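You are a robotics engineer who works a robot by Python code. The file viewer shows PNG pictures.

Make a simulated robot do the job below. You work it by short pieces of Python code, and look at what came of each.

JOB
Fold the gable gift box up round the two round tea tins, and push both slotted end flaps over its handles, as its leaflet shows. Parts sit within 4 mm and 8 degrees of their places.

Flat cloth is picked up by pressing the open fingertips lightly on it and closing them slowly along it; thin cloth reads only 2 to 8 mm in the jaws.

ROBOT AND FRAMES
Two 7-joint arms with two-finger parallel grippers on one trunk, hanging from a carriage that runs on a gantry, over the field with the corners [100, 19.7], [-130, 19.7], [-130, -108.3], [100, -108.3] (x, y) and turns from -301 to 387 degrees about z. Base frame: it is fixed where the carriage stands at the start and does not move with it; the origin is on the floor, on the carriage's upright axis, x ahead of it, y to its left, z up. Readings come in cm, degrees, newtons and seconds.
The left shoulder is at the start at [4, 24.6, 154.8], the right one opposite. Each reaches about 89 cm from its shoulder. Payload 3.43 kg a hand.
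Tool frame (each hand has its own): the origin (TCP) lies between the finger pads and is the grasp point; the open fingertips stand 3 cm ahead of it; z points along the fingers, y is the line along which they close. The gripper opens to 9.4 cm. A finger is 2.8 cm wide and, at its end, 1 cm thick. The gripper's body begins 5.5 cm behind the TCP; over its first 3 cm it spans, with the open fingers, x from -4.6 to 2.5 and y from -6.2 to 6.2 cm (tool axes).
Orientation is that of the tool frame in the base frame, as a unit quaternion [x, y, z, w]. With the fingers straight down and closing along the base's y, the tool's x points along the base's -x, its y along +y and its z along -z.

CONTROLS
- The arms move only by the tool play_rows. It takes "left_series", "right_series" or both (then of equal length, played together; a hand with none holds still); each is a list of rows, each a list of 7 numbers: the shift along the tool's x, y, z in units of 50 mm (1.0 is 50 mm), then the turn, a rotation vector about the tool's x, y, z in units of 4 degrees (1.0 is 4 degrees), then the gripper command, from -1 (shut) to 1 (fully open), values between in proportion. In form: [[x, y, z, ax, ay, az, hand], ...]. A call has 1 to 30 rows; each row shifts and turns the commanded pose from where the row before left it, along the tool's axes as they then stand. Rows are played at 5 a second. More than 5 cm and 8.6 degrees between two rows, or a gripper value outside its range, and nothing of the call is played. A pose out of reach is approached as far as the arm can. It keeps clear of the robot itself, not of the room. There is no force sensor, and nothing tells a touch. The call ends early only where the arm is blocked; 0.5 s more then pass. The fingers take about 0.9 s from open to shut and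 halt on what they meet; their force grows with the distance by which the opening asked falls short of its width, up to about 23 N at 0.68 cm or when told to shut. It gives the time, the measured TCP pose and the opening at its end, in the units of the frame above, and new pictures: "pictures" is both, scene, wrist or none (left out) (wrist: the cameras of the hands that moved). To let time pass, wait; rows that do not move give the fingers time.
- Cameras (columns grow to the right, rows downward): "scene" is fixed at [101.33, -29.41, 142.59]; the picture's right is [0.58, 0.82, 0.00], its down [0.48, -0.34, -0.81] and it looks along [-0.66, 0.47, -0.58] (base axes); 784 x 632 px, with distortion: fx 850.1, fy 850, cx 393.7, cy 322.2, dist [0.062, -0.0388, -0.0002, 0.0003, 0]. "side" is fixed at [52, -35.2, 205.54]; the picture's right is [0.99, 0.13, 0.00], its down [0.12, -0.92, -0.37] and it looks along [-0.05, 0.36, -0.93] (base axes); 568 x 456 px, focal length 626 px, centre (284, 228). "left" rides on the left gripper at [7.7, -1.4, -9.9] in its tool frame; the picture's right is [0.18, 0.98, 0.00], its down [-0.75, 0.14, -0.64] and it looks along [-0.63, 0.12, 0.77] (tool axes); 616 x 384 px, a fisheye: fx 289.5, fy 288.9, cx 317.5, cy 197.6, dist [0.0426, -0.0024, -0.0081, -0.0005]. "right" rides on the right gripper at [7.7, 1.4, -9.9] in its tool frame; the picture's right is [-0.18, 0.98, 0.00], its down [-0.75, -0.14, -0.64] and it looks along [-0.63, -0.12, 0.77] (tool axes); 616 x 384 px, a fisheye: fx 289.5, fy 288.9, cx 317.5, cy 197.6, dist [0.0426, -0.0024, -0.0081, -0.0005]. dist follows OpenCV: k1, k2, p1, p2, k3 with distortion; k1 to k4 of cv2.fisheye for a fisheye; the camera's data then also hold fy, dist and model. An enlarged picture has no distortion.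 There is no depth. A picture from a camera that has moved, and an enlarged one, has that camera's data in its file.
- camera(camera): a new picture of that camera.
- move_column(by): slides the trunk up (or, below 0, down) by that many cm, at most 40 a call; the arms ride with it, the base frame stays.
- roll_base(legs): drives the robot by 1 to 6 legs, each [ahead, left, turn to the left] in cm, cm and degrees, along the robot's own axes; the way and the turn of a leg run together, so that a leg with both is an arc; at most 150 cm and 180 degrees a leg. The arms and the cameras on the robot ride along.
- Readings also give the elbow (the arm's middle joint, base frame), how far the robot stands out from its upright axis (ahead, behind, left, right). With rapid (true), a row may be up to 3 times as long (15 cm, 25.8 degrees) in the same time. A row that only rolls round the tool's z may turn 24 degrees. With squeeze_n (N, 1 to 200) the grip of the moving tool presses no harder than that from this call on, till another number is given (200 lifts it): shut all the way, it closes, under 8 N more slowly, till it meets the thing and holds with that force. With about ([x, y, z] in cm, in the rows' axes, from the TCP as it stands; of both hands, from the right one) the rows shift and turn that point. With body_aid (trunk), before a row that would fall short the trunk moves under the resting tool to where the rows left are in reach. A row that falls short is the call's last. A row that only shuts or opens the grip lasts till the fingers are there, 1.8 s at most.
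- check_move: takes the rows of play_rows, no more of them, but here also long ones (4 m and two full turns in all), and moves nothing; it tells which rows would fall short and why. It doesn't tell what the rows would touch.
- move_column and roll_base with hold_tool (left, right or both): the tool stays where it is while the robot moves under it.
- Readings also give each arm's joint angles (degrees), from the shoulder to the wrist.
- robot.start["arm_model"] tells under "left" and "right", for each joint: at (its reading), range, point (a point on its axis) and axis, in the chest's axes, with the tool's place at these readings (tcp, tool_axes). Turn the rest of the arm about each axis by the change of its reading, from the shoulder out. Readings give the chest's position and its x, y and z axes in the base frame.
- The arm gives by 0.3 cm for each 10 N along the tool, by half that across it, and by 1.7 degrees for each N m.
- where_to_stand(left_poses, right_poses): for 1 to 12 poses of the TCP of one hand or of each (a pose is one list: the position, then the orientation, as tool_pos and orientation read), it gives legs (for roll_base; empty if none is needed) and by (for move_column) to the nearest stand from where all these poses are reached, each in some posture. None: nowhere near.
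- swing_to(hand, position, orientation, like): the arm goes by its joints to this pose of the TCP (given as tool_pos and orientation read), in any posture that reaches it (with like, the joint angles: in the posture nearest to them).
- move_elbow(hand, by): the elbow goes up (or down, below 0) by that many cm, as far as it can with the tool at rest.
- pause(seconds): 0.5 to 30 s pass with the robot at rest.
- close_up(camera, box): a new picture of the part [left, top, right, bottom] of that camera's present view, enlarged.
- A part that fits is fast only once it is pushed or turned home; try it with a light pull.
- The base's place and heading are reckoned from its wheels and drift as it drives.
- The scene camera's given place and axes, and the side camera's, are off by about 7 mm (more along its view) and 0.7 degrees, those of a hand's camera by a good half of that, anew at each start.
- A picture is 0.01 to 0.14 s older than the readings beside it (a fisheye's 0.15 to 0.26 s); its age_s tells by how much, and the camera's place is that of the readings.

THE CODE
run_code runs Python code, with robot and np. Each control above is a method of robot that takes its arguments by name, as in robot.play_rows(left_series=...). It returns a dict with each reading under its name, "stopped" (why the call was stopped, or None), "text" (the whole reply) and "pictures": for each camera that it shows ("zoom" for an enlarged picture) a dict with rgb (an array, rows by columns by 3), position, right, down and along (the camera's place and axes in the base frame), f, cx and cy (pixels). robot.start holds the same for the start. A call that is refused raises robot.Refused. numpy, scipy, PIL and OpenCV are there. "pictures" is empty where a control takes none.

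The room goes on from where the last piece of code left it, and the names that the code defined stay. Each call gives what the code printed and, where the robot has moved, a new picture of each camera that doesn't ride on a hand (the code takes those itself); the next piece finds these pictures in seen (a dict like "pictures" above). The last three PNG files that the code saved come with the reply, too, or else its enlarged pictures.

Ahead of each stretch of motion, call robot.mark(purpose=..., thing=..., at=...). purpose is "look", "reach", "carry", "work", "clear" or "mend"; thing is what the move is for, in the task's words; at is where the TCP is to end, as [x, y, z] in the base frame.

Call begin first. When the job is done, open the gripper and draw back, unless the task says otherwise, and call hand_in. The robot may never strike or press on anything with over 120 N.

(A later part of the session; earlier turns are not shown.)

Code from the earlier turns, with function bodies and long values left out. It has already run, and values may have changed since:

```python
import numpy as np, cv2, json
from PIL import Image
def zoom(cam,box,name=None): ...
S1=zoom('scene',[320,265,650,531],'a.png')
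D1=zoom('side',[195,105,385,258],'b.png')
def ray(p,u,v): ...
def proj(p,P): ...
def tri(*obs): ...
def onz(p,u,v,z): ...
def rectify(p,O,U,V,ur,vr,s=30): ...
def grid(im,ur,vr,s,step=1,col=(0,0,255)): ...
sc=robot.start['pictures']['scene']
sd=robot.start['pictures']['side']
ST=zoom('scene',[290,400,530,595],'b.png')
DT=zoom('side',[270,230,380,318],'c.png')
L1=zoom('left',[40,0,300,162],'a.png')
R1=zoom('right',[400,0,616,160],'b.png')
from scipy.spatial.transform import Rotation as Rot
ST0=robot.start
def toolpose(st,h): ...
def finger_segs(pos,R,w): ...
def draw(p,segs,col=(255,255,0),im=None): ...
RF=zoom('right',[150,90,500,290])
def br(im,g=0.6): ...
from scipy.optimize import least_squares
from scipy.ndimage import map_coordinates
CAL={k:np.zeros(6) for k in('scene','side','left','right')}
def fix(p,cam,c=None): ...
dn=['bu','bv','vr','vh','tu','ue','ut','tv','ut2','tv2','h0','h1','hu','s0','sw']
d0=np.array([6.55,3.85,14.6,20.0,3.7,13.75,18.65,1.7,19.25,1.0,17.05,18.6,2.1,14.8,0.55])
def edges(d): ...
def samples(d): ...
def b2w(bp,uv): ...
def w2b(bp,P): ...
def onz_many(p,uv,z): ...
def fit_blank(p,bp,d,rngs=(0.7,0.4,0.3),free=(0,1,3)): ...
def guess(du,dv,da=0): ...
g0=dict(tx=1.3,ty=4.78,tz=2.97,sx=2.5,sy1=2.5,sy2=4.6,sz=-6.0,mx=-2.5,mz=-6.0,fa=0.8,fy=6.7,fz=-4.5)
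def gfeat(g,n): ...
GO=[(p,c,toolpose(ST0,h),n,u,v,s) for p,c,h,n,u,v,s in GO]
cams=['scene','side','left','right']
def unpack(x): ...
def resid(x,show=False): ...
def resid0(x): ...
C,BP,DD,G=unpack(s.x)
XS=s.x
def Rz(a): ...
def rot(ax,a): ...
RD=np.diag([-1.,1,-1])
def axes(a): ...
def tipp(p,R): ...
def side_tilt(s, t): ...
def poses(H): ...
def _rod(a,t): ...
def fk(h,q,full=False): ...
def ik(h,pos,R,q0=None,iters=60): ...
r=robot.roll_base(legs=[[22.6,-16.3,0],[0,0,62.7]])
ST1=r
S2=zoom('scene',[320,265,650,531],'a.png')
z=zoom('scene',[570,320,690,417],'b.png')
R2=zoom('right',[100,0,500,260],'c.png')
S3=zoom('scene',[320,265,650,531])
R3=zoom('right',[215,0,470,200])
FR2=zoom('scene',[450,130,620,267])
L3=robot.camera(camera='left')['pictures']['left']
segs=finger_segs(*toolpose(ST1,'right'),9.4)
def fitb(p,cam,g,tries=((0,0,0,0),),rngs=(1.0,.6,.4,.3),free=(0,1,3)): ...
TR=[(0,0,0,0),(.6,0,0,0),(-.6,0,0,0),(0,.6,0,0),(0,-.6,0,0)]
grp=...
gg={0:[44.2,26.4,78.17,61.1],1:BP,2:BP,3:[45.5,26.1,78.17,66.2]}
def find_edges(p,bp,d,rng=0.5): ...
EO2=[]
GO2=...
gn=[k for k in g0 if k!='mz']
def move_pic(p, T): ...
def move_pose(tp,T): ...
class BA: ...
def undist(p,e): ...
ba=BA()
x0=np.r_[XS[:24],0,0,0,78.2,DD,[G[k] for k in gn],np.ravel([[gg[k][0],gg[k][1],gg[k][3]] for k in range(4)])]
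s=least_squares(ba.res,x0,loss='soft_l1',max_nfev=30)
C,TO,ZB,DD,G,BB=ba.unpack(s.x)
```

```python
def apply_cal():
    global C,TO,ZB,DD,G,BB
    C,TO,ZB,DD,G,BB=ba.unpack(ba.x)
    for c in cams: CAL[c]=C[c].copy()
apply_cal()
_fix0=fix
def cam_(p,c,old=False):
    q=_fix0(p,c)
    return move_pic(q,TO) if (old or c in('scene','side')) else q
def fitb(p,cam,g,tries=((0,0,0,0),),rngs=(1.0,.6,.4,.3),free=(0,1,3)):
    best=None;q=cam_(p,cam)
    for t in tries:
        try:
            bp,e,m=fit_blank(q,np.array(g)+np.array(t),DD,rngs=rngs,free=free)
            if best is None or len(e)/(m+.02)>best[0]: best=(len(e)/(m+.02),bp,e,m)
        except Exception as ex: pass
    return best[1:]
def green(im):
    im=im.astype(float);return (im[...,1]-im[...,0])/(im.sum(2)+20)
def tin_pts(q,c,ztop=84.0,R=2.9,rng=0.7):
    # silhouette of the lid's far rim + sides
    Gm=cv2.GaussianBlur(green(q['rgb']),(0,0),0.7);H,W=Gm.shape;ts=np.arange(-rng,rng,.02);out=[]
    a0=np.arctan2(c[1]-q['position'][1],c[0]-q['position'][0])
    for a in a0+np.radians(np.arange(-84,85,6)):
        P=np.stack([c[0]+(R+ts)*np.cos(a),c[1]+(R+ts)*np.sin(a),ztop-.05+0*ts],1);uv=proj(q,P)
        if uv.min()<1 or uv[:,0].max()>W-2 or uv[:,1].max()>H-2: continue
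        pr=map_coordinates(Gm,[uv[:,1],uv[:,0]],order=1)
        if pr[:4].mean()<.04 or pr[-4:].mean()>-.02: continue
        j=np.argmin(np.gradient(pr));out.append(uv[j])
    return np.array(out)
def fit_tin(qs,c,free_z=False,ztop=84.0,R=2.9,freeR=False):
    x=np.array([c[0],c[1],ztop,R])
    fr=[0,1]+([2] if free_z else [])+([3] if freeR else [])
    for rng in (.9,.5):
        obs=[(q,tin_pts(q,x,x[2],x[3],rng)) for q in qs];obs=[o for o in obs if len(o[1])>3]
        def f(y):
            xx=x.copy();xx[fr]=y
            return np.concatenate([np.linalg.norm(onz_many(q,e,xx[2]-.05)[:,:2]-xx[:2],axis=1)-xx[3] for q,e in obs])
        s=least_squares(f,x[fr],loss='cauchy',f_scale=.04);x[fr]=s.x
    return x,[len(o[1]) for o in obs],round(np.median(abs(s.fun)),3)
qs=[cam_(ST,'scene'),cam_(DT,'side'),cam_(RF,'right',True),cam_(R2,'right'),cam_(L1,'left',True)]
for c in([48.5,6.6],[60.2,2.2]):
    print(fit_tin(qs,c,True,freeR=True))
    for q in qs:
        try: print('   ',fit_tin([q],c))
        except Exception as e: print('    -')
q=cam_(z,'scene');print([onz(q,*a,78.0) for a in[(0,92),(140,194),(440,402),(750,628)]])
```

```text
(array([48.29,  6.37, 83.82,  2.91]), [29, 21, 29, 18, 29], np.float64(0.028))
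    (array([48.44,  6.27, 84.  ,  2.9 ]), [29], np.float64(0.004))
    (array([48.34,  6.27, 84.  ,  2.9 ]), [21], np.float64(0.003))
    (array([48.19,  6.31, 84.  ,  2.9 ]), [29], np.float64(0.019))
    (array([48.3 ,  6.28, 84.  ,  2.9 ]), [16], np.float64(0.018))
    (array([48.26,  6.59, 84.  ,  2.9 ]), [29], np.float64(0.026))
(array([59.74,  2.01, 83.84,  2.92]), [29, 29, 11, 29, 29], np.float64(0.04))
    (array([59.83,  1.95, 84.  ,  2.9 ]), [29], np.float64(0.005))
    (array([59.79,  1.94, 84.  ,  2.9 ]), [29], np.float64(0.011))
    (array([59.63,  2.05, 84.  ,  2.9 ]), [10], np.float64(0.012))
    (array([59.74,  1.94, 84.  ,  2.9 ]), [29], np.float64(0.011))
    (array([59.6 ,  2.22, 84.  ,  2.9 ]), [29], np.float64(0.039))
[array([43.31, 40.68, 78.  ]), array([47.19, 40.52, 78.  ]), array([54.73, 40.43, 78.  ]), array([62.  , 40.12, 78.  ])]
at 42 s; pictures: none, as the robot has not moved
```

```python
from scipy.interpolate import PchipInterpolator, CubicHermiteSpline
CMD={};LAST=ST1
def sync(st,hands=('left','right'),grip=False):
    for h in hands:
        p,R=toolpose(st,h);w=st[h+'_gripper_width'] if (grip or h not in CMD) else CMD[h][2]
        CMD[h]=(p,R,min(w,9.4))
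sync(ST1)
def tip(h,st=None):
    p,R=toolpose(LAST if st is None else st,h);return p+3*R[:,2]
def ctip(h): return CMD[h][0]+3*CMD[h][1][:,2]
def path(h,keys):
    # keys: (row, fingertip position, R or None, width or None); smooth, at rest at both ends
    p0,R0_,w0=CMD[h];T=[0];Y=[np.r_[p0+3*R0_[:,2],0,0,0]];W=[w0];Rp=R0_;Rs=[R0_]
    for t,p,R,w in keys:
        R=Rp if R is None else R;Rp=R
        rv=Rot.from_matrix(R@R0_.T).as_rotvec();n=np.linalg.norm(rv)
        if n>1e-6:
            alt=rv*(n-2*np.pi)/n
            if np.linalg.norm(alt-Y[-1][3:])<np.linalg.norm(rv-Y[-1][3:]): rv=alt
        T.append(t);Y.append(np.r_[Y[-1][:3] if p is None else p,rv]);W.append(W[-1] if w is None else w)
    T=np.array(T,float);Y=np.array(Y);D=PchipInterpolator(T,Y).derivative()(T);D[0]=0;D[-1]=0
    S=CubicHermiteSpline(T,Y,D);out=[]
    for t in range(1,int(T[-1])+1):
        y=S(t);R=Rot.from_rotvec(y[3:]).as_matrix()@R0_
        out.append((y[:3]-3*R[:,2],R,float(np.interp(t,T,W))))
    return out
def torows(h,poses):
    p,R,_=CMD[h];rows=[]
    for q,S,w in poses:
        rows.append([*(R.T@(q-p)/5),*(np.degrees(Rot.from_matrix(R.T@S).as_rotvec())/4),float(np.clip(w/4.7-1,-1,1))]);p,R=q,S
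    return [[float(v) for v in r] for r in rows]
def prep(left=None,right=None,raw=False):
    P={h:(k if raw else path(h,k)) for h,k in(('left',left),('right',right)) if k}
    n=max(len(v) for v in P.values())
    for h in P: P[h]=P[h]+[P[h][-1]]*(n-len(P[h]))
    return P,{h+'_series':torows(h,P[h]) for h in P}
def check(left=None,right=None,raw=False):
    P,A=prep(left,right,raw)
    for k,v in A.items(): v=np.array(v);print(k,len(v),'max step',(np.linalg.norm(v[:,:3],axis=1).max()*5).round(1),'turn',(np.linalg.norm(v[:,3:6],axis=1).max()*4).round(1))
    print(robot.check_move(**A)['text'])
def report(r,hands=('left','right')):
    print('t',r['time'],'stopped',r['stopped'],'chest',r['chest position'])
    for h in hands:
        p,R=toolpose(r,h);print(h,'tip',tip(h,r),'err',p-CMD[h][0],'rot err',np.degrees(Rot.from_matrix(R@CMD[h][1].T).as_rotvec()),'w',r[h+'_gripper_width'],'q',r[h+'_joint angles'])
def go(left=None,right=None,raw=False,**kw):
    global LAST
    P,A=prep(left,right,raw);r=robot.play_rows(**A,**kw);LAST=r
    for h in P: CMD[h]=P[h][-1]
    report(r,P)
    if r['stopped']: print(r['text'])
    return r
robot.mark(purpose='reach',thing='gift box blank',at=[45.6,26.2,82])
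LAST=robot.move_column(by=-5);sync(LAST);report(LAST)
Rg=Rz(65)@RD
k=[(4,[47.0,24.5,88],Rg,None),(9,[45.6,26.2,79.6],Rg,None)]
check(right=k)
r=go(right=k)
R4=zoom('right',[120,40,520,300],'a.png');S4=zoom('scene',[320,265,650,531],'b.png');ST4=r
print(fitb(S4,'scene',[45.6,26.2,ZB,66.8])[::2])
```

```text
t 42.8 stopped None chest [22.61, -16.16, 149.85]
left tip [  3.56  44.04 101.44] err [0. 0. 0.] rot err [0. 0. 0.] w 9.42 q [9.3, 6.9, 21.2, 93.4, 11.7, -104.9, -33.4]
right tip [51.45 20.15 98.82] err [0. 0. 0.] rot err [0. 0. 0.] w 9.4 q [8.1, -3.2, -19.9, 92.6, -1.3, -101.3, 21.5]
right_series 9 max step 4.2 turn 0.7
every row is in reach
t 45.4 stopped None chest [22.61, -16.16, 149.85]
right tip [45.57 26.24 79.39] err [-0.03  0.05 -0.21] rot err [-0.16  0.04 -0.16] w 9.4 q [29.4, -14.7, -23.7, 26.0, 0.6, -58.7, 25.2]
(array([45.5 , 26.27, 78.15, 66.39]), np.float64(0.02087195584773016))
at 46 s; pictures: scene, side, a.png, b.png
```

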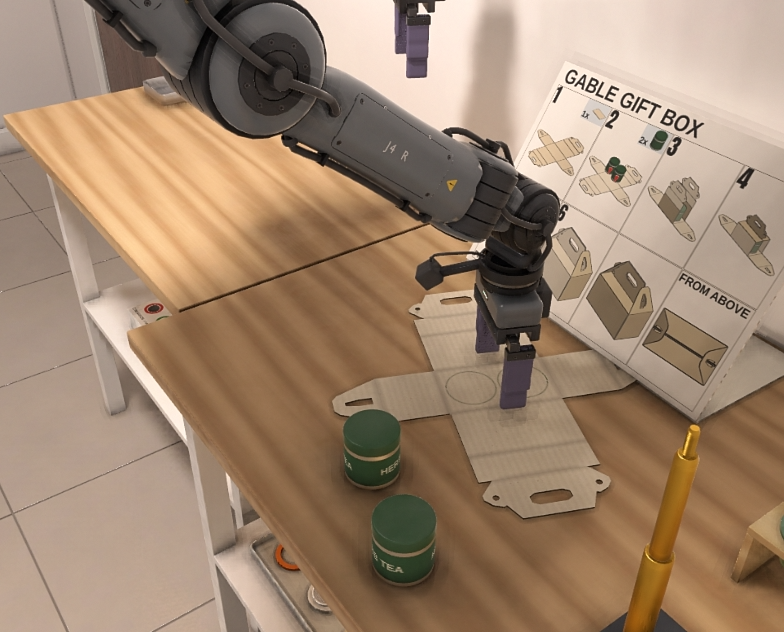

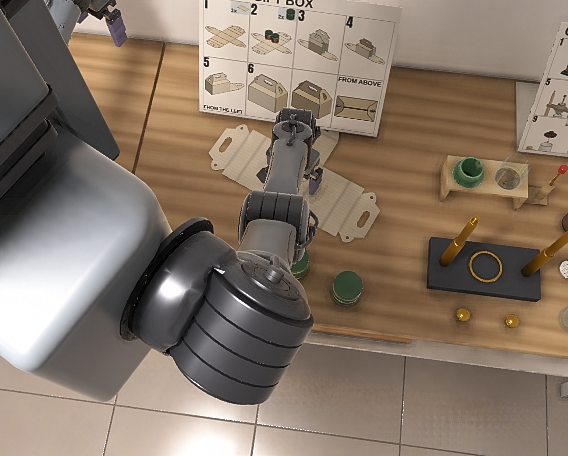

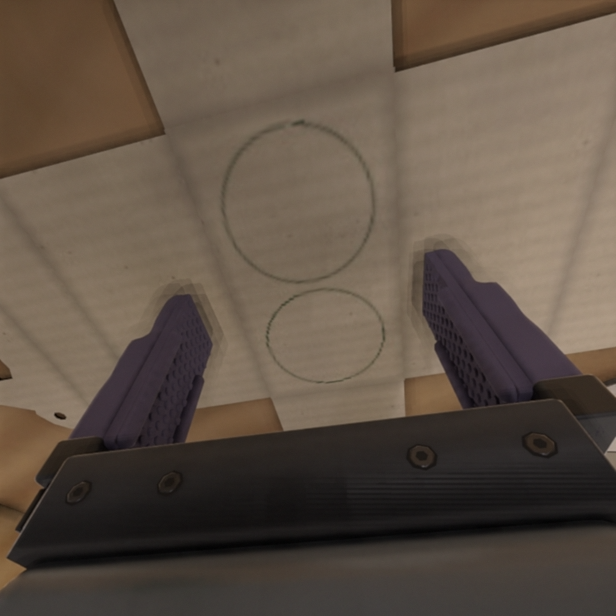

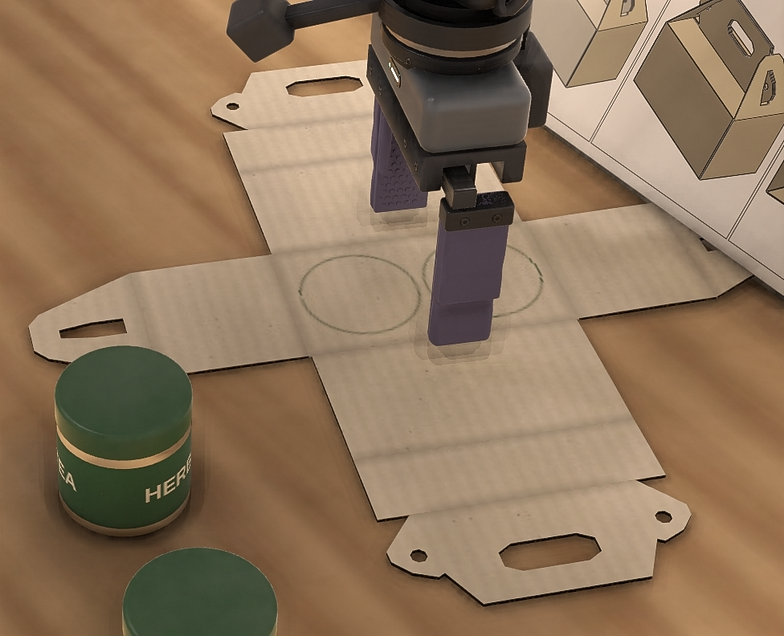

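```python
robot.mark(purpose='work',thing='gift box blank',at=[44.3,20.8,81.1])
r=go(right=[(4,[45.6,26.2,78.0],None,None)])
zt=tip('right')[2];print(zt)
if 77.95<zt<78.4:
    r=go(right=[(9,[44.3,20.8,78.0],Rz(64)@RD,None)])
R5=zoom('right',[120,40,520,300],'a.png');S5=zoom('scene',[290,270,650,560],'b.png');ST5=r
print(fitb(S5,'scene',[44.3,20.8,ZB,65.5],TR)[::2])
```

```text
t 47.0 stopped None chest [22.61, -16.15, 149.8]
right tip [45.49 26.22 78.48] err [-0.11  0.03  0.48] rot err [-0.16  0.04 -0.16] w 9.4 q [36.4, -17.4, -22.7, 10.8, -0.7, -50.7, 26.8]
78.48001200439361
(array([43.75, 22.06, 78.15, 66.61]), np.float64(0.05671500403758145))
at 47 s; pictures: scene, side, a.png, b.png
```

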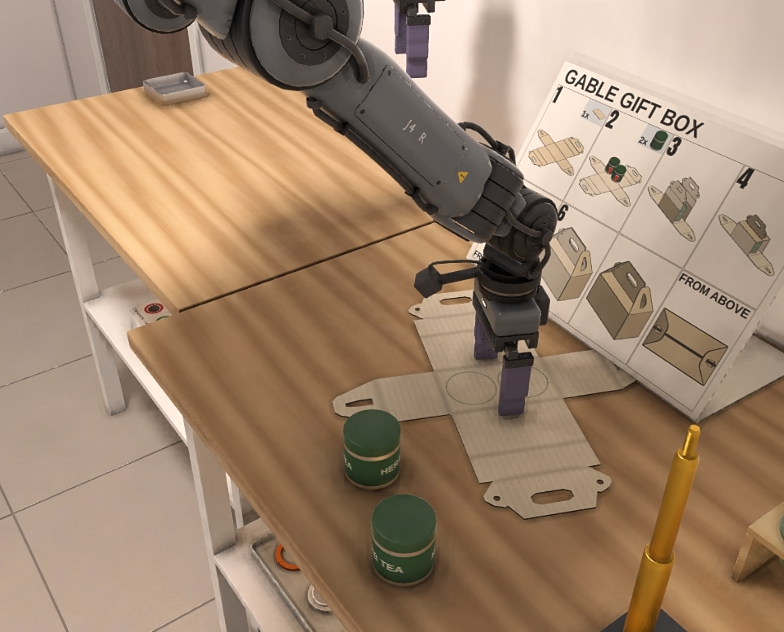

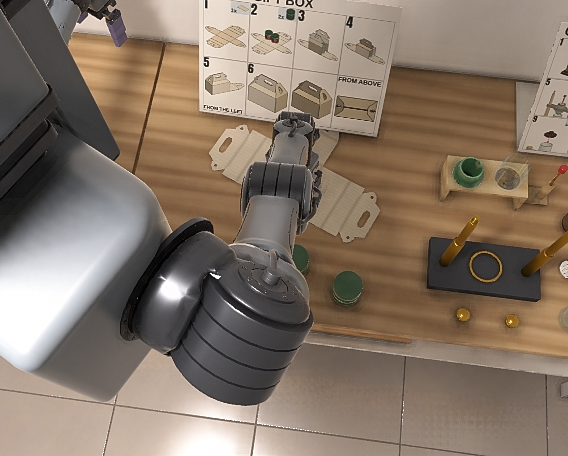

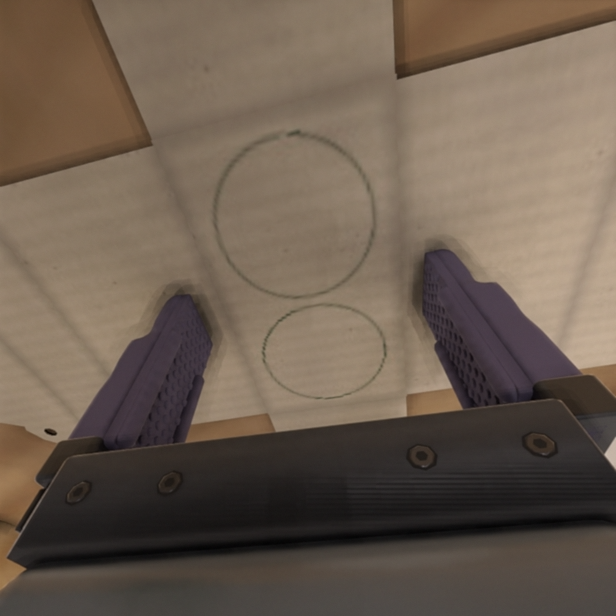

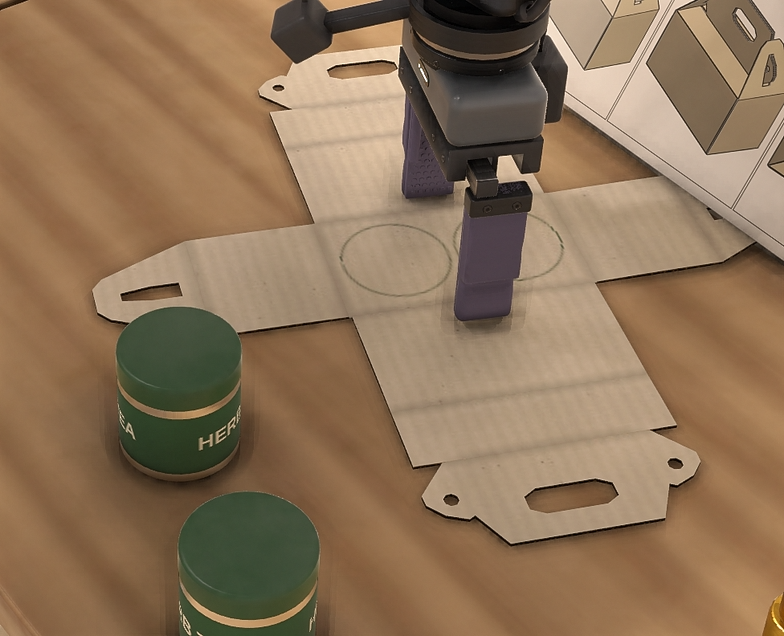

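```python
print(r['text'])
for p in (R4,R5):
    for z0 in (78.15,78.5):
        b=fitb(p,'right',[45.5,26.25,z0,66.5],free=(0,1,2,3),rngs=(.6,.4,.3));print(b[0],len(b[1]),b[2])
check(right=[(2,[45.6,26.2,77.6],None,None)])
check(right=[(2,[45.6,26.2,76.0],None,None)])
q=np.array(r['right_joint angles'])
for e in (2,6,11,16,21,26):
    q[3]=e;p,R,pts,_=fk('right',q,True);print(e,np.linalg.norm(pts[5]-pts[1]))
```

```text
time: 47.0
left_tool_pos: [3.56, 44.04, 104.41]
left_orientation: [-0.522, 0.853, 0.0, 0.0]
left_gripper_width: 9.42
left_joint angles: [9.3, 6.9, 21.2, 93.4, 11.7, -104.9, -33.4]
left_elbow: [1.85, 8.21, 117.16]
right_tool_pos: [45.49, 26.23, 81.48]
right_orientation: [-0.536, 0.844, -0.001, -0.001]
right_gripper_width: 9.4
right_joint angles: [36.4, -17.4, -22.7, 10.8, -0.7, -50.7, 26.8]
right_elbow: [45.82, 0.25, 125.88]
right joints allow a turn about the tool's z of: [0.0, -210.0]
trunk travel left (down, up): [-73.1, 5.0]
robot x, y, heading: [22.83, -16.16, 62.9]
stands out: [53.5, 9.4, 50.6, 31.8]
chest position: [22.61, -16.15, 149.8]
chest axes: [[0.4557, 0.8901, 0.0001], [-0.8901, 0.4557, 0.0], [0.0, -0.0001, 1.0]]
[45.34 26.17 78.29 66.15] 62 0.011636698286276337
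[45.34 26.17 78.29 66.15] 62 0.011643075353981347
[45.66 26.25 78.31 66.37] 50 0.01145598268809378
[45.66 26.25 78.31 66.37] 50 0.011456448173874811
right_series 2 max step 0.2 turn 0.0
every row is in reach
right_series 2 max step 1.0 turn 0.0
right hand would fall short: row 1, 2 (row 1: the arm is stretched; short by 1.0 cm and 0.0 degrees; the last pose is in reach with the trunk moved by -10.0 cm; with body_aid the robot looks for a place from which the rows are in reach)
2 70.09402617968955
6 70.2269202961388
11 70.27283108781663
16 70.185108797638
21 69.96392091836906
26 69.60968978698688
at 50 s; pictures: scene, side
```

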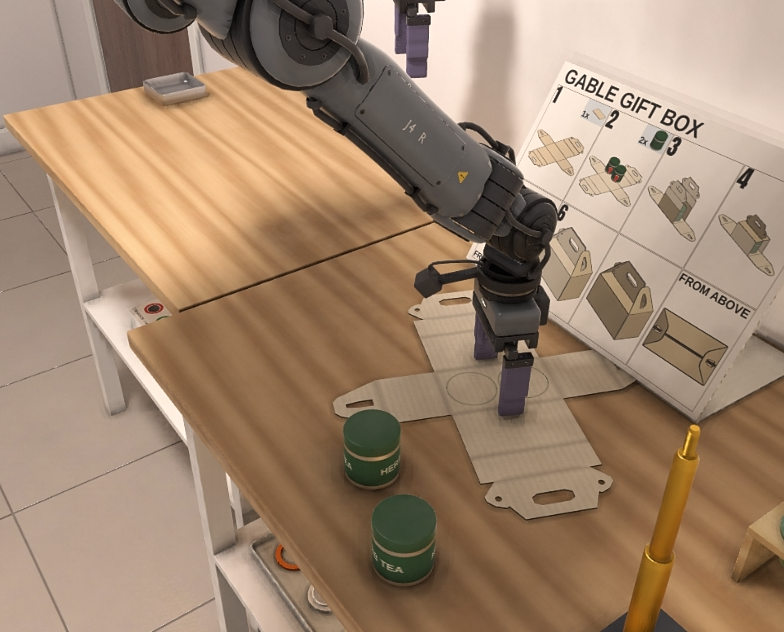

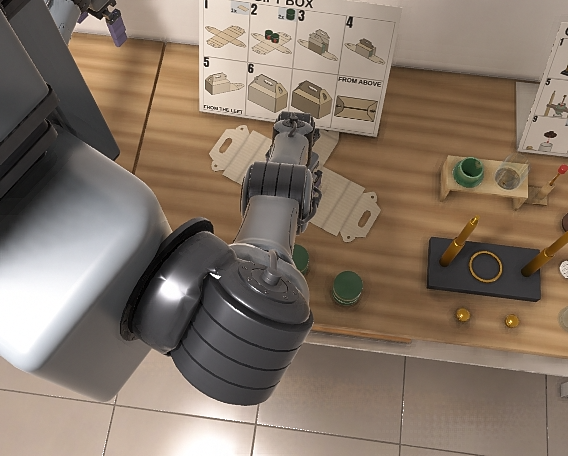

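```python
robot.mark(purpose='reach',thing='gift box blank',at=[45.5,26.2,81.2])
LAST=robot.move_column(by=-3,hold_tool='right');sync(LAST);report(LAST)
robot.mark(purpose='work',thing='gift box blank',at=[44.3,20.8,81.1])
p=tip('right')
r=go(right=[(3,[p[0],p[1],77.85],None,None)])
```

```text
t 51.9 stopped None chest [22.72, -15.97, 146.76]
left tip [ 3.59 43.96 98.34] err [0. 0. 0.] rot err [0. 0. 0.] w 9.42 q [9.3, 6.8, 21.3, 93.4, 11.4, -104.9, -33.2]
right tip [45.57 26.1  78.37] err [0. 0. 0.] rot err [0. 0. 0.] w 9.4 q [24.6, -12.4, -25.3, 38.2, -0.2, -65.7, 26.2]
t 52.6 stopped None chest [22.73, -15.99, 146.79]
right tip [45.59 26.25 78.14] err [0.03 0.14 0.29] rot err [0.19 0.12 0.1 ] w 9.38 q [25.3, -12.8, -25.0, 36.6, -0.4, -64.7, 26.1]
at 53 s; pictures: scene, side
```

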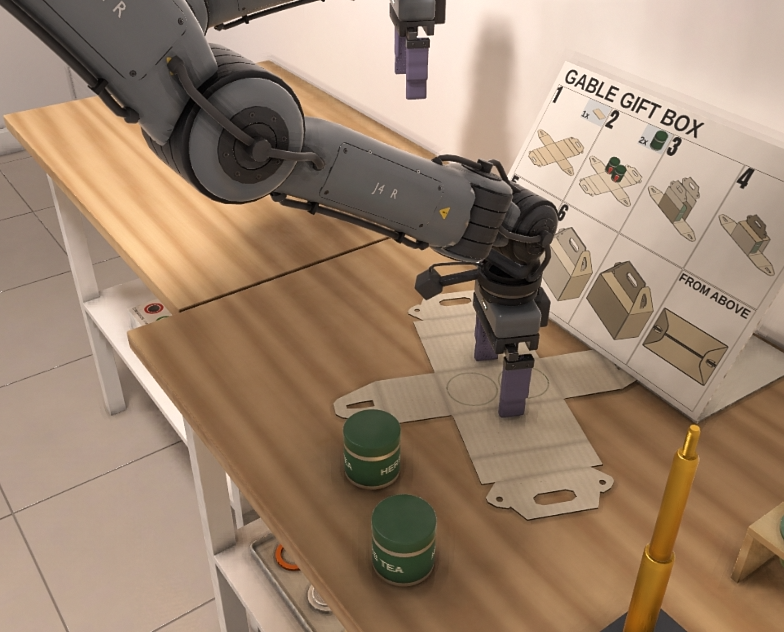

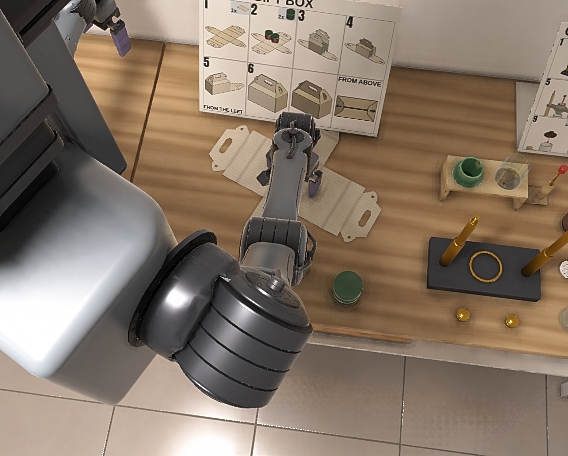

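```python
r=go(right=[(9,[44.3,20.8,77.85],Rz(63.5)@RD,None)])
R5=zoom('right',[120,40,520,300],'a.png');S5=zoom('scene',[290,270,650,560],'b.png');ST5=r
b=fitb(S5,'scene',[44.3,20.9,ZB,65.5],TR);print(b[0],len(b[1]),b[2])
b=fitb(R5,'right',[44.3,20.9,ZB,65.5],TR,free=(0,1,2,3));print(b[0],len(b[1]),b[2])
```

```text
t 54.8 stopped None chest [22.62, -15.97, 146.75]
right tip [44.39 21.42 78.37] err [0.09 0.59 0.52] rot err [ 0.57 -0.05  0.1 ] w 9.38 q [13.2, -6.9, -29.3, 56.4, -1.7, -70.7, 30.9]
[44.52 22.16 78.15 65.69] 172 0.02255143001940141
[44.38 22.02 78.24 65.66] 57 0.011048912975749836
at 55 s; pictures: scene, side, a.png, b.png
```

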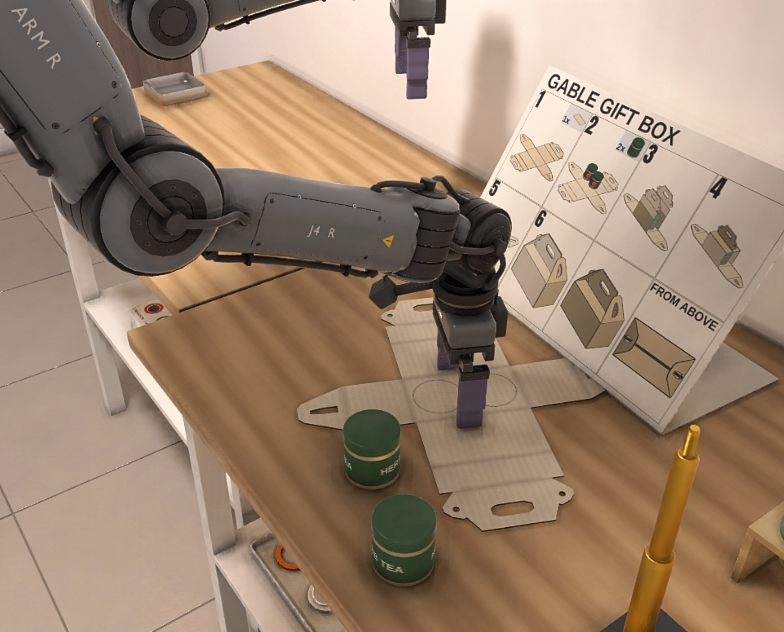

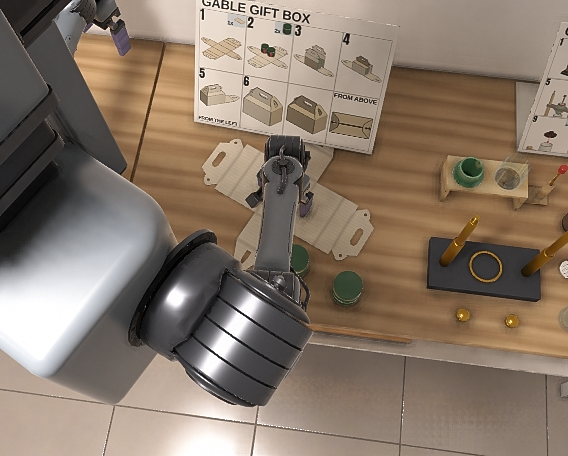

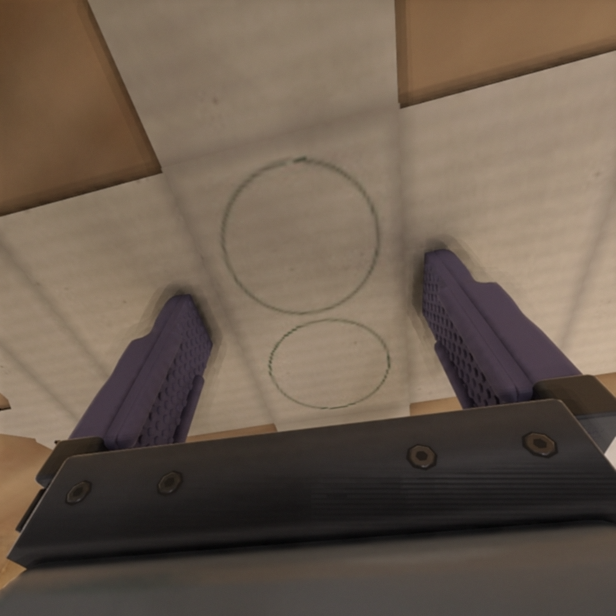

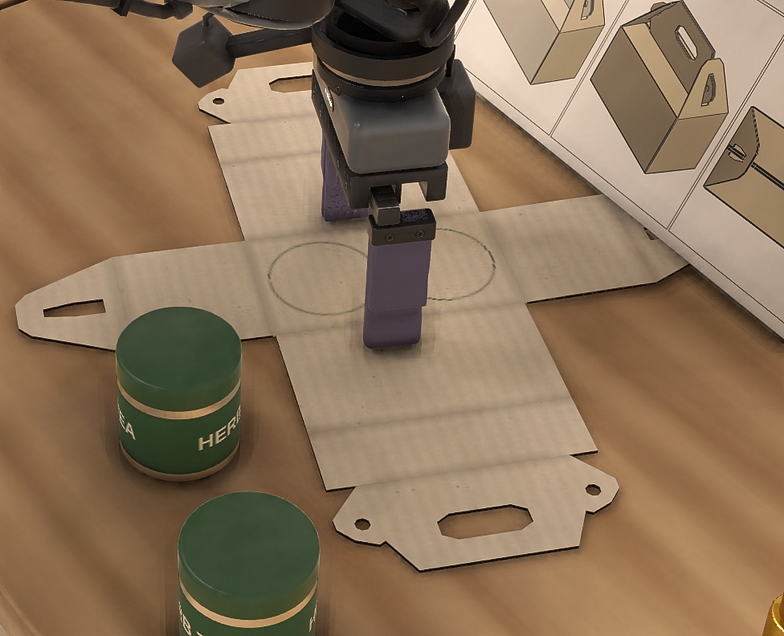

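```python
Z1=zoom('scene',[540,330,680,443],'a.png');Z2=zoom('scene',[470,50,784,440],'b.png');Z3=zoom('side',[185,0,415,185])
Z4=zoom('left',[20,40,330,320])
Image.fromarray(np.hstack([cv2.resize(Z3['rgb'],(767,616)),Z4['rgb']])).save('c.png')
sc5=cam_(seen['scene'],'scene');sd5=cam_(seen['side'],'side');sc0=cam_(sc,'scene');sd0=cam_(sd,'side')
print('old BL',tri((sc0,467,257),(sd0,199,111)),'BR',tri((sc0,696,419),(sd0,377,137)))
print('new BR',tri((sc5,663,430),(sd5,372,153)),'BL',onz(sd5,194,121,78.4),onz(sd0,199,111,78.4))
```

```text
old BL (array([21.34, 41.65, 78.19]), [0.12, 0.12]) BR (array([63.53, 39.62, 78.94]), [0.08, 0.08])
new BR (array([62.67, 35.21, 79.01]), [0.02, 0.02]) BL [20.67 38.58 78.4 ] [21.35 41.4  78.4 ]
at 58 s; pictures: a.png, b.png, c.png
```

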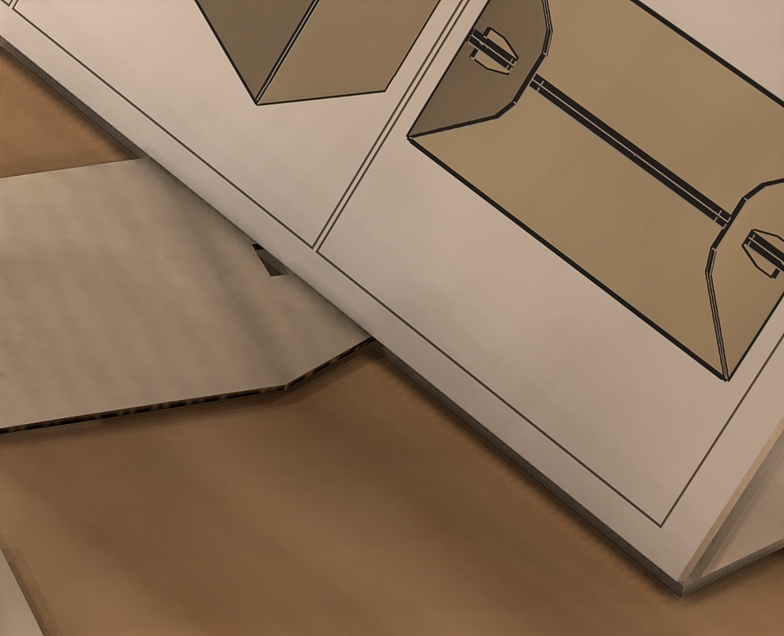

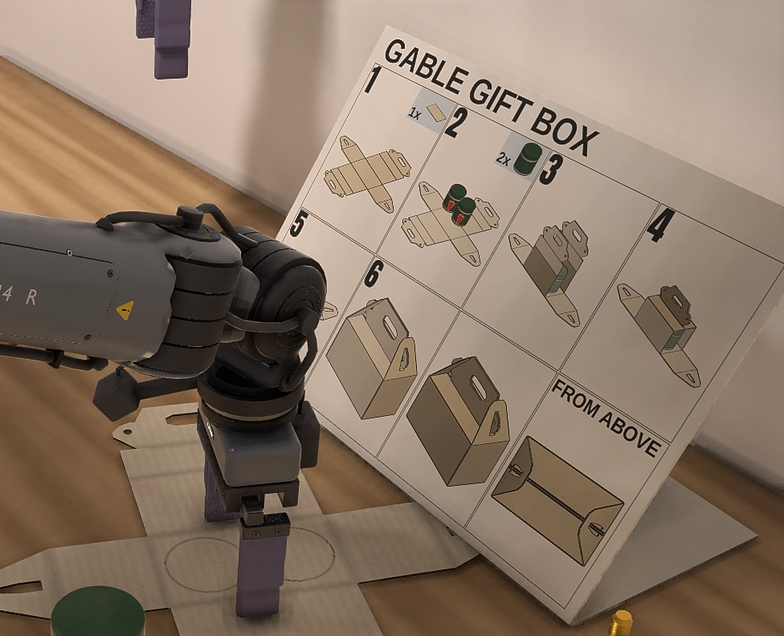

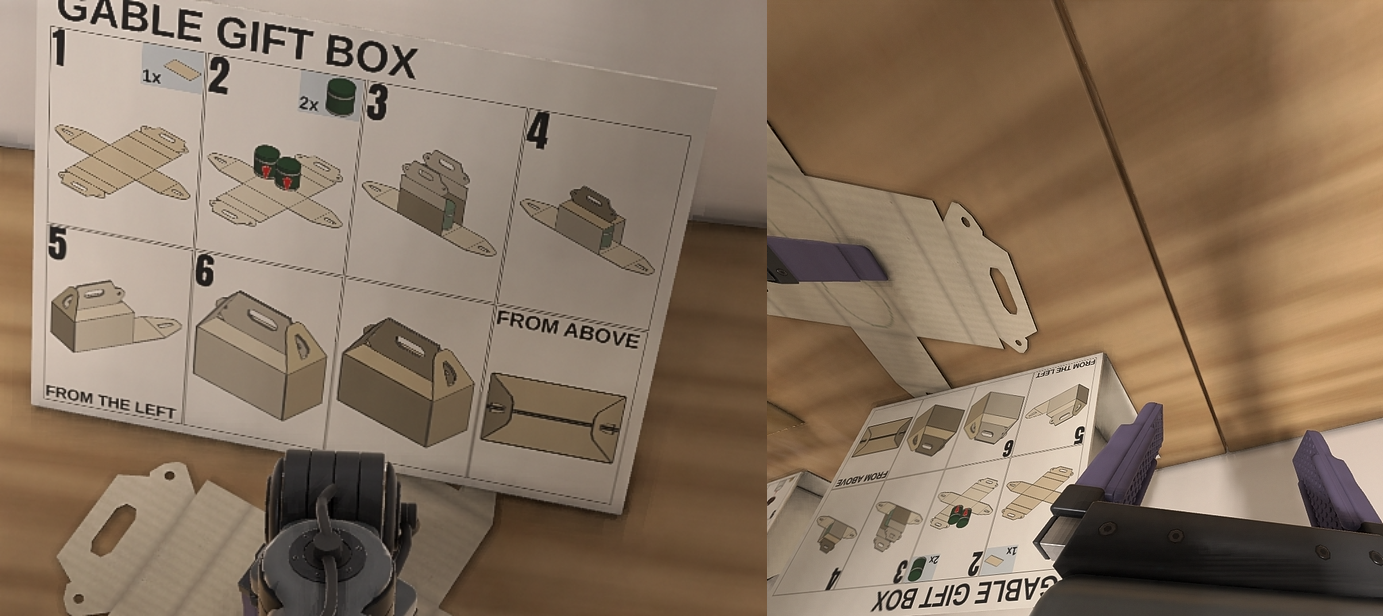

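```python
z2=cam_(Z2,'scene');z3=cam_(Z3,'side');k_=568/767
F=[]
for n,a,b in [('4',(659,224),(537,130)),('3',(548,170),(377,103)),('6',(373,271),(205,270)),('1',(372,80),(58,48)),('BR',(571,621),(623,513)),('cross',(562,373),(495,303)),('boxb',(463,485),(429,446))]:
    X,e=tri((z2,*a),(z3,b[0]*k_,b[1]*k_));print(n,X,e);F.append(X)
F=np.array(F);Fc=F.mean(0);nF=np.linalg.svd(F-Fc)[2][-1];nF*=np.sign(nF[2]);print(nF,(F-Fc)@nF)
print('rear corner',onz(z2,757,538,78.2),'foot',[onz(cam_(Z1,'scene'),*a,78.0) for a in[(0,48),(380,349),(681,597)]])
def face_y(x,z,off=0): return Fc[1]+(off-nF[0]*(x-Fc[0])-nF[2]*(z-Fc[2]))/nF[1]
print('touch y',face_y(44.2,81.3,0.55))
def lean(head,t): # fingers pointing along heading, t deg from straight down, camera behind/below
    U_,V_=axes(head);return rot(V_,t)@Rz(head)@RD
Rp=lean(33,46);print(Rp[:,2])
y0=face_y(44.2,81.3,0.55)
kA=[(7,[24,35,92],lean(48,22),2),(13,[40.5,y0-2.5,83.5],lean(34,44),0),(17,[44.2,y0-0.8,81.3],Rp,0)]
kB=[(27,[44.9,y0+4.6,81.3],Rp,0)]
check(left=kA+kB)
```

```text
4 [ 53.43  48.79 100.68] [0.01, 0.01]
3 [ 43.38  49.47 100.66] [0.07, 0.07]
6 [32.93 43.64 89.48] [0.01, 0.01]
1 [ 23.04  51.35 100.43] [0.02, 0.02]
BR [62.7  35.   78.93] [0.06, 0.06]
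cross [52.24 43.2  90.16] [0.11, 0.11]
boxb [49.13 38.08 80.37] [0.47, 0.47]
[-0.07 -0.86  0.5 ] [-0.02  0.13  0.4  -0.1   0.42 -0.32 -0.52]
rear corner [64.34 53.95 78.2 ] foot [array([41.8 , 36.87, 78.  ]), array([54.06, 36.08, 78.  ]), array([62.68, 35.32, 78.  ])]
touch y 37.80336683928329
[ 0.6   0.39 -0.69]
left_series 27 max step 4.4 turn 5.4
every row is in reach
at 60 s; pictures: scene, side
```

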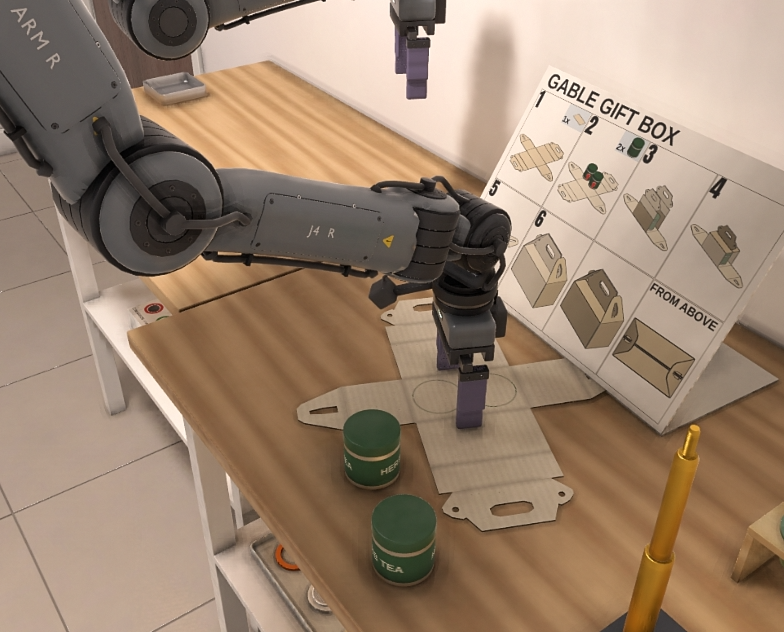

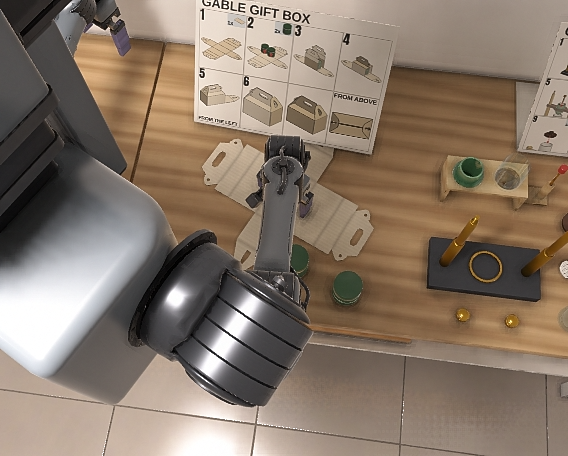

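```python
robot.mark(purpose='mend',thing='leaflet',at=list(np.array([44.8,y0+3.5,81.3])-3*Rp[:,2]))
r=go(left=kA+[(27,[44.8,y0+3.5,81.3],Rp,0)])
report(r,['right']);ST6=r
Z1=zoom('scene',[470,270,740,490],'a.png');Z3=zoom('side',[185,0,415,185],'b.png');L6=robot.camera(camera='left')['pictures']['left'];Image.fromarray(L6['rgb']).save('c.png')
```

```text
t 66.3 stopped None chest [22.71, -16.21, 146.81]
left tip [45.   40.65 81.31] err [ 0.17 -0.63 -0.  ] rot err [-0.33 -0.5  -0.38] w 0.0 q [17.7, -8.3, 1.3, 44.0, -15.7, -20.6, -20.8]
t 66.3 stopped None chest [22.71, -16.21, 146.81]
right tip [44.41 21.1  78.26] err [0.12 0.28 0.41] rot err [0.39 0.24 0.26] w 9.39 q [13.1, -6.9, -29.0, 56.5, -1.9, -70.7, 30.7]
at 67 s; pictures: scene, side, a.png, b.png, c.png
```

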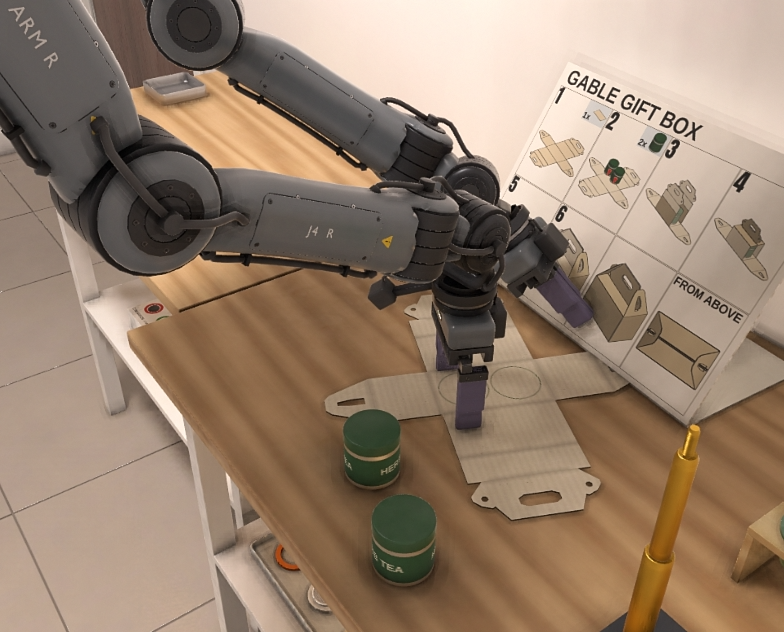

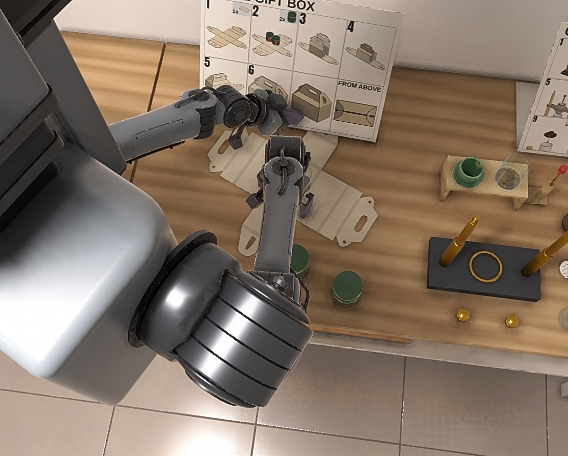

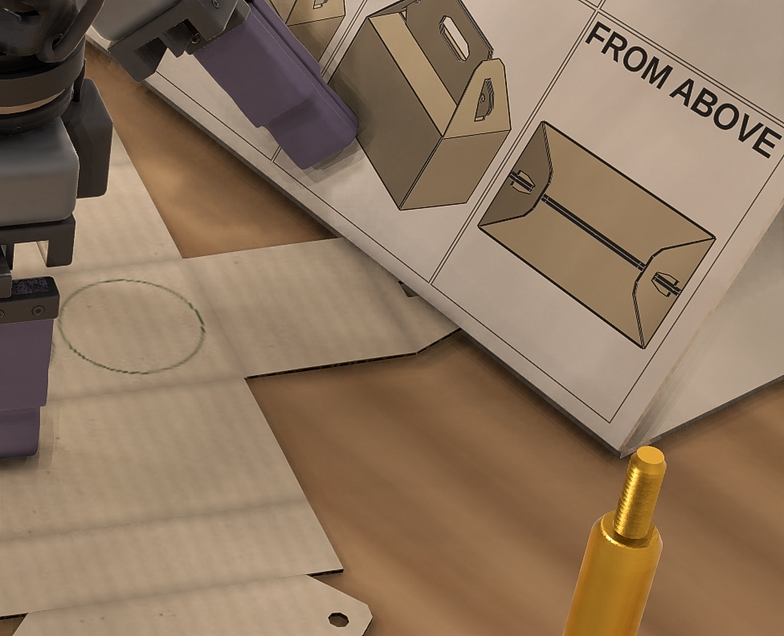

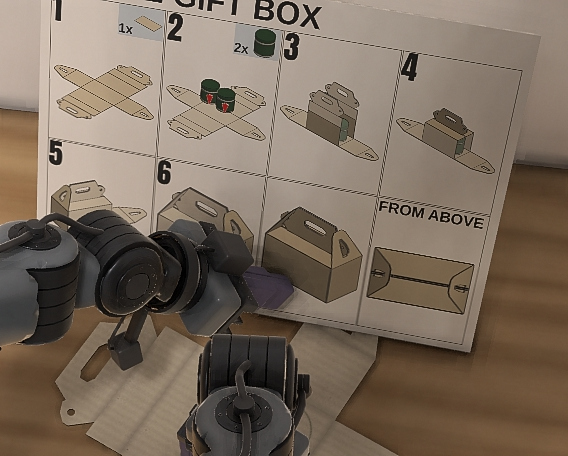

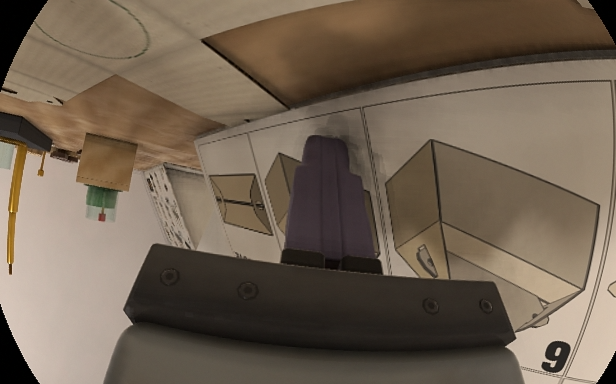

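```python
Za=zoom('left',[200,70,320,160]);Image.fromarray(br(Za['rgb'],.6)).save('a.png')
Zb=zoom('scene',[570,335,650,400]);Image.fromarray(Zb['rgb']).save('b.png')
Zc=zoom('left',[250,70,400,130]);Image.fromarray(br(Zc['rgb'],.6)).save('c.png')
S6=zoom('scene',[290,270,650,560])
b=fitb(S6,'scene',[45.2,25.2,ZB,65],TR);print(b[0],len(b[1]),b[2])
```

```text
[45.35 25.89 78.15 66.03] 175 0.019351671163240436
at 70 s; pictures: a.png, b.png, c.png
```

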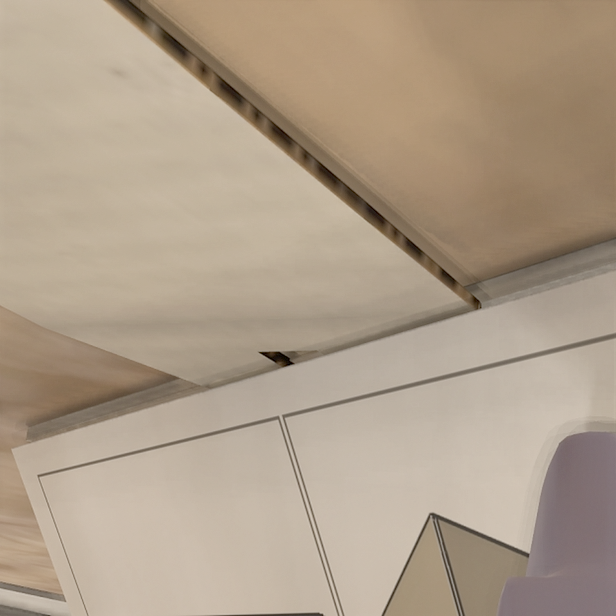

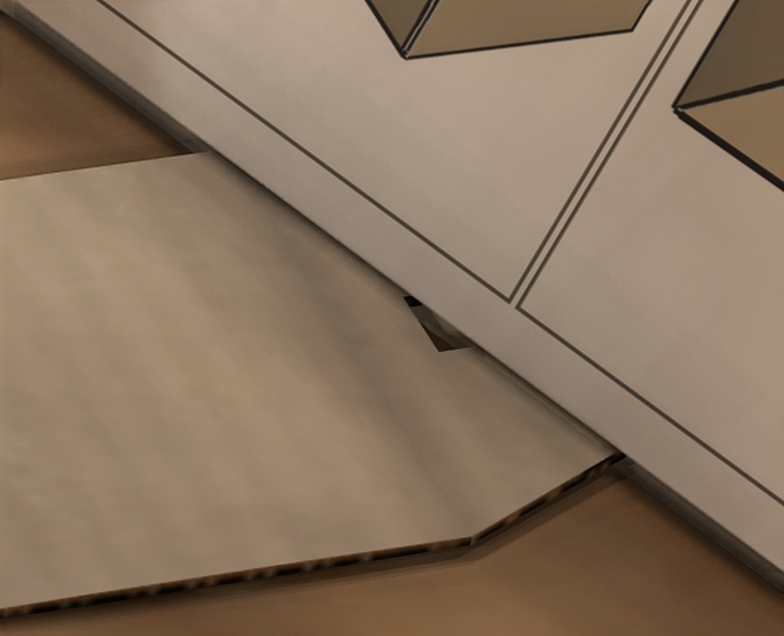

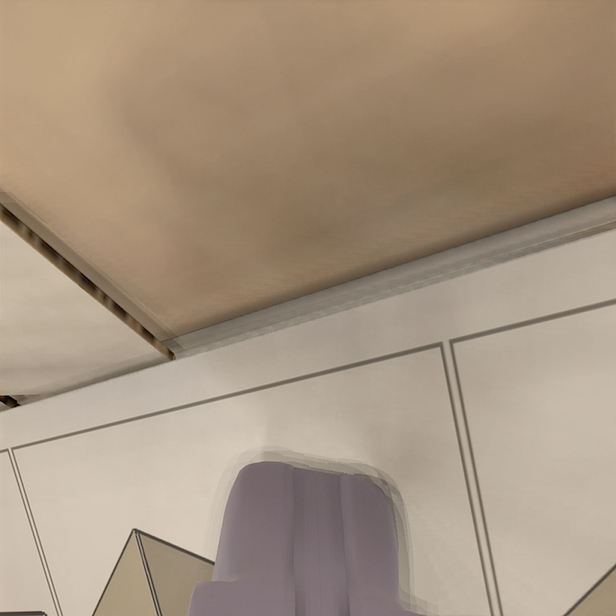

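```python
def rectw(p,cam,xr,yr,s,z=78.3):
    return rectify(cam_(p,cam),[0,0,z],[1,0,0],[0,1,0],xr,yr,s)
def rectb(p,cam,bp,vr,ur,s,z=None):
    U_,V_=axes(bp[3]);O_=np.array([bp[0],bp[1],bp[2] if z is None else z]);return grid(rectify(cam_(p,cam),O_,V_,U_,vr,ur,s),vr,ur,s)
S6b=zoom('scene',[290,270,650,560]);b6=fitb(S6b,'scene',b[0])[0];print(b6)
ims=[]
for p,g in[(S1,[44.43,26.48,ZB,62]),(S4,[45.5,26.27,ZB,66.4]),(S5,[44.52,22.16,ZB,65.7]),(S6,b[0]),(S6b,b6)]:
    bb=fitb(p,'scene',g)[0];ims.append(rectb(p,'scene',bb,(-5,5),(10,19),36))
Image.fromarray(np.hstack(ims)).save('a.png')
sc6=cam_(seen['scene'],'scene');sd6=cam_(seen['side'],'side')
print('BR now',tri((sc6,688,421),(sd6,375,141)),'BL',onz(sd6,198,112,78.4))
print(robot.check_move(left_series=[[0,0,0,0,0,0,-1]])['text'])
```

```text
[45.35 25.92 78.15 65.98]
BR now (array([63.19, 38.6 , 78.89]), [0.14, 0.14]) BL [21.16 41.1  78.4 ]
every row is in reach
at 74 s; pictures: scene, side, a.png
```

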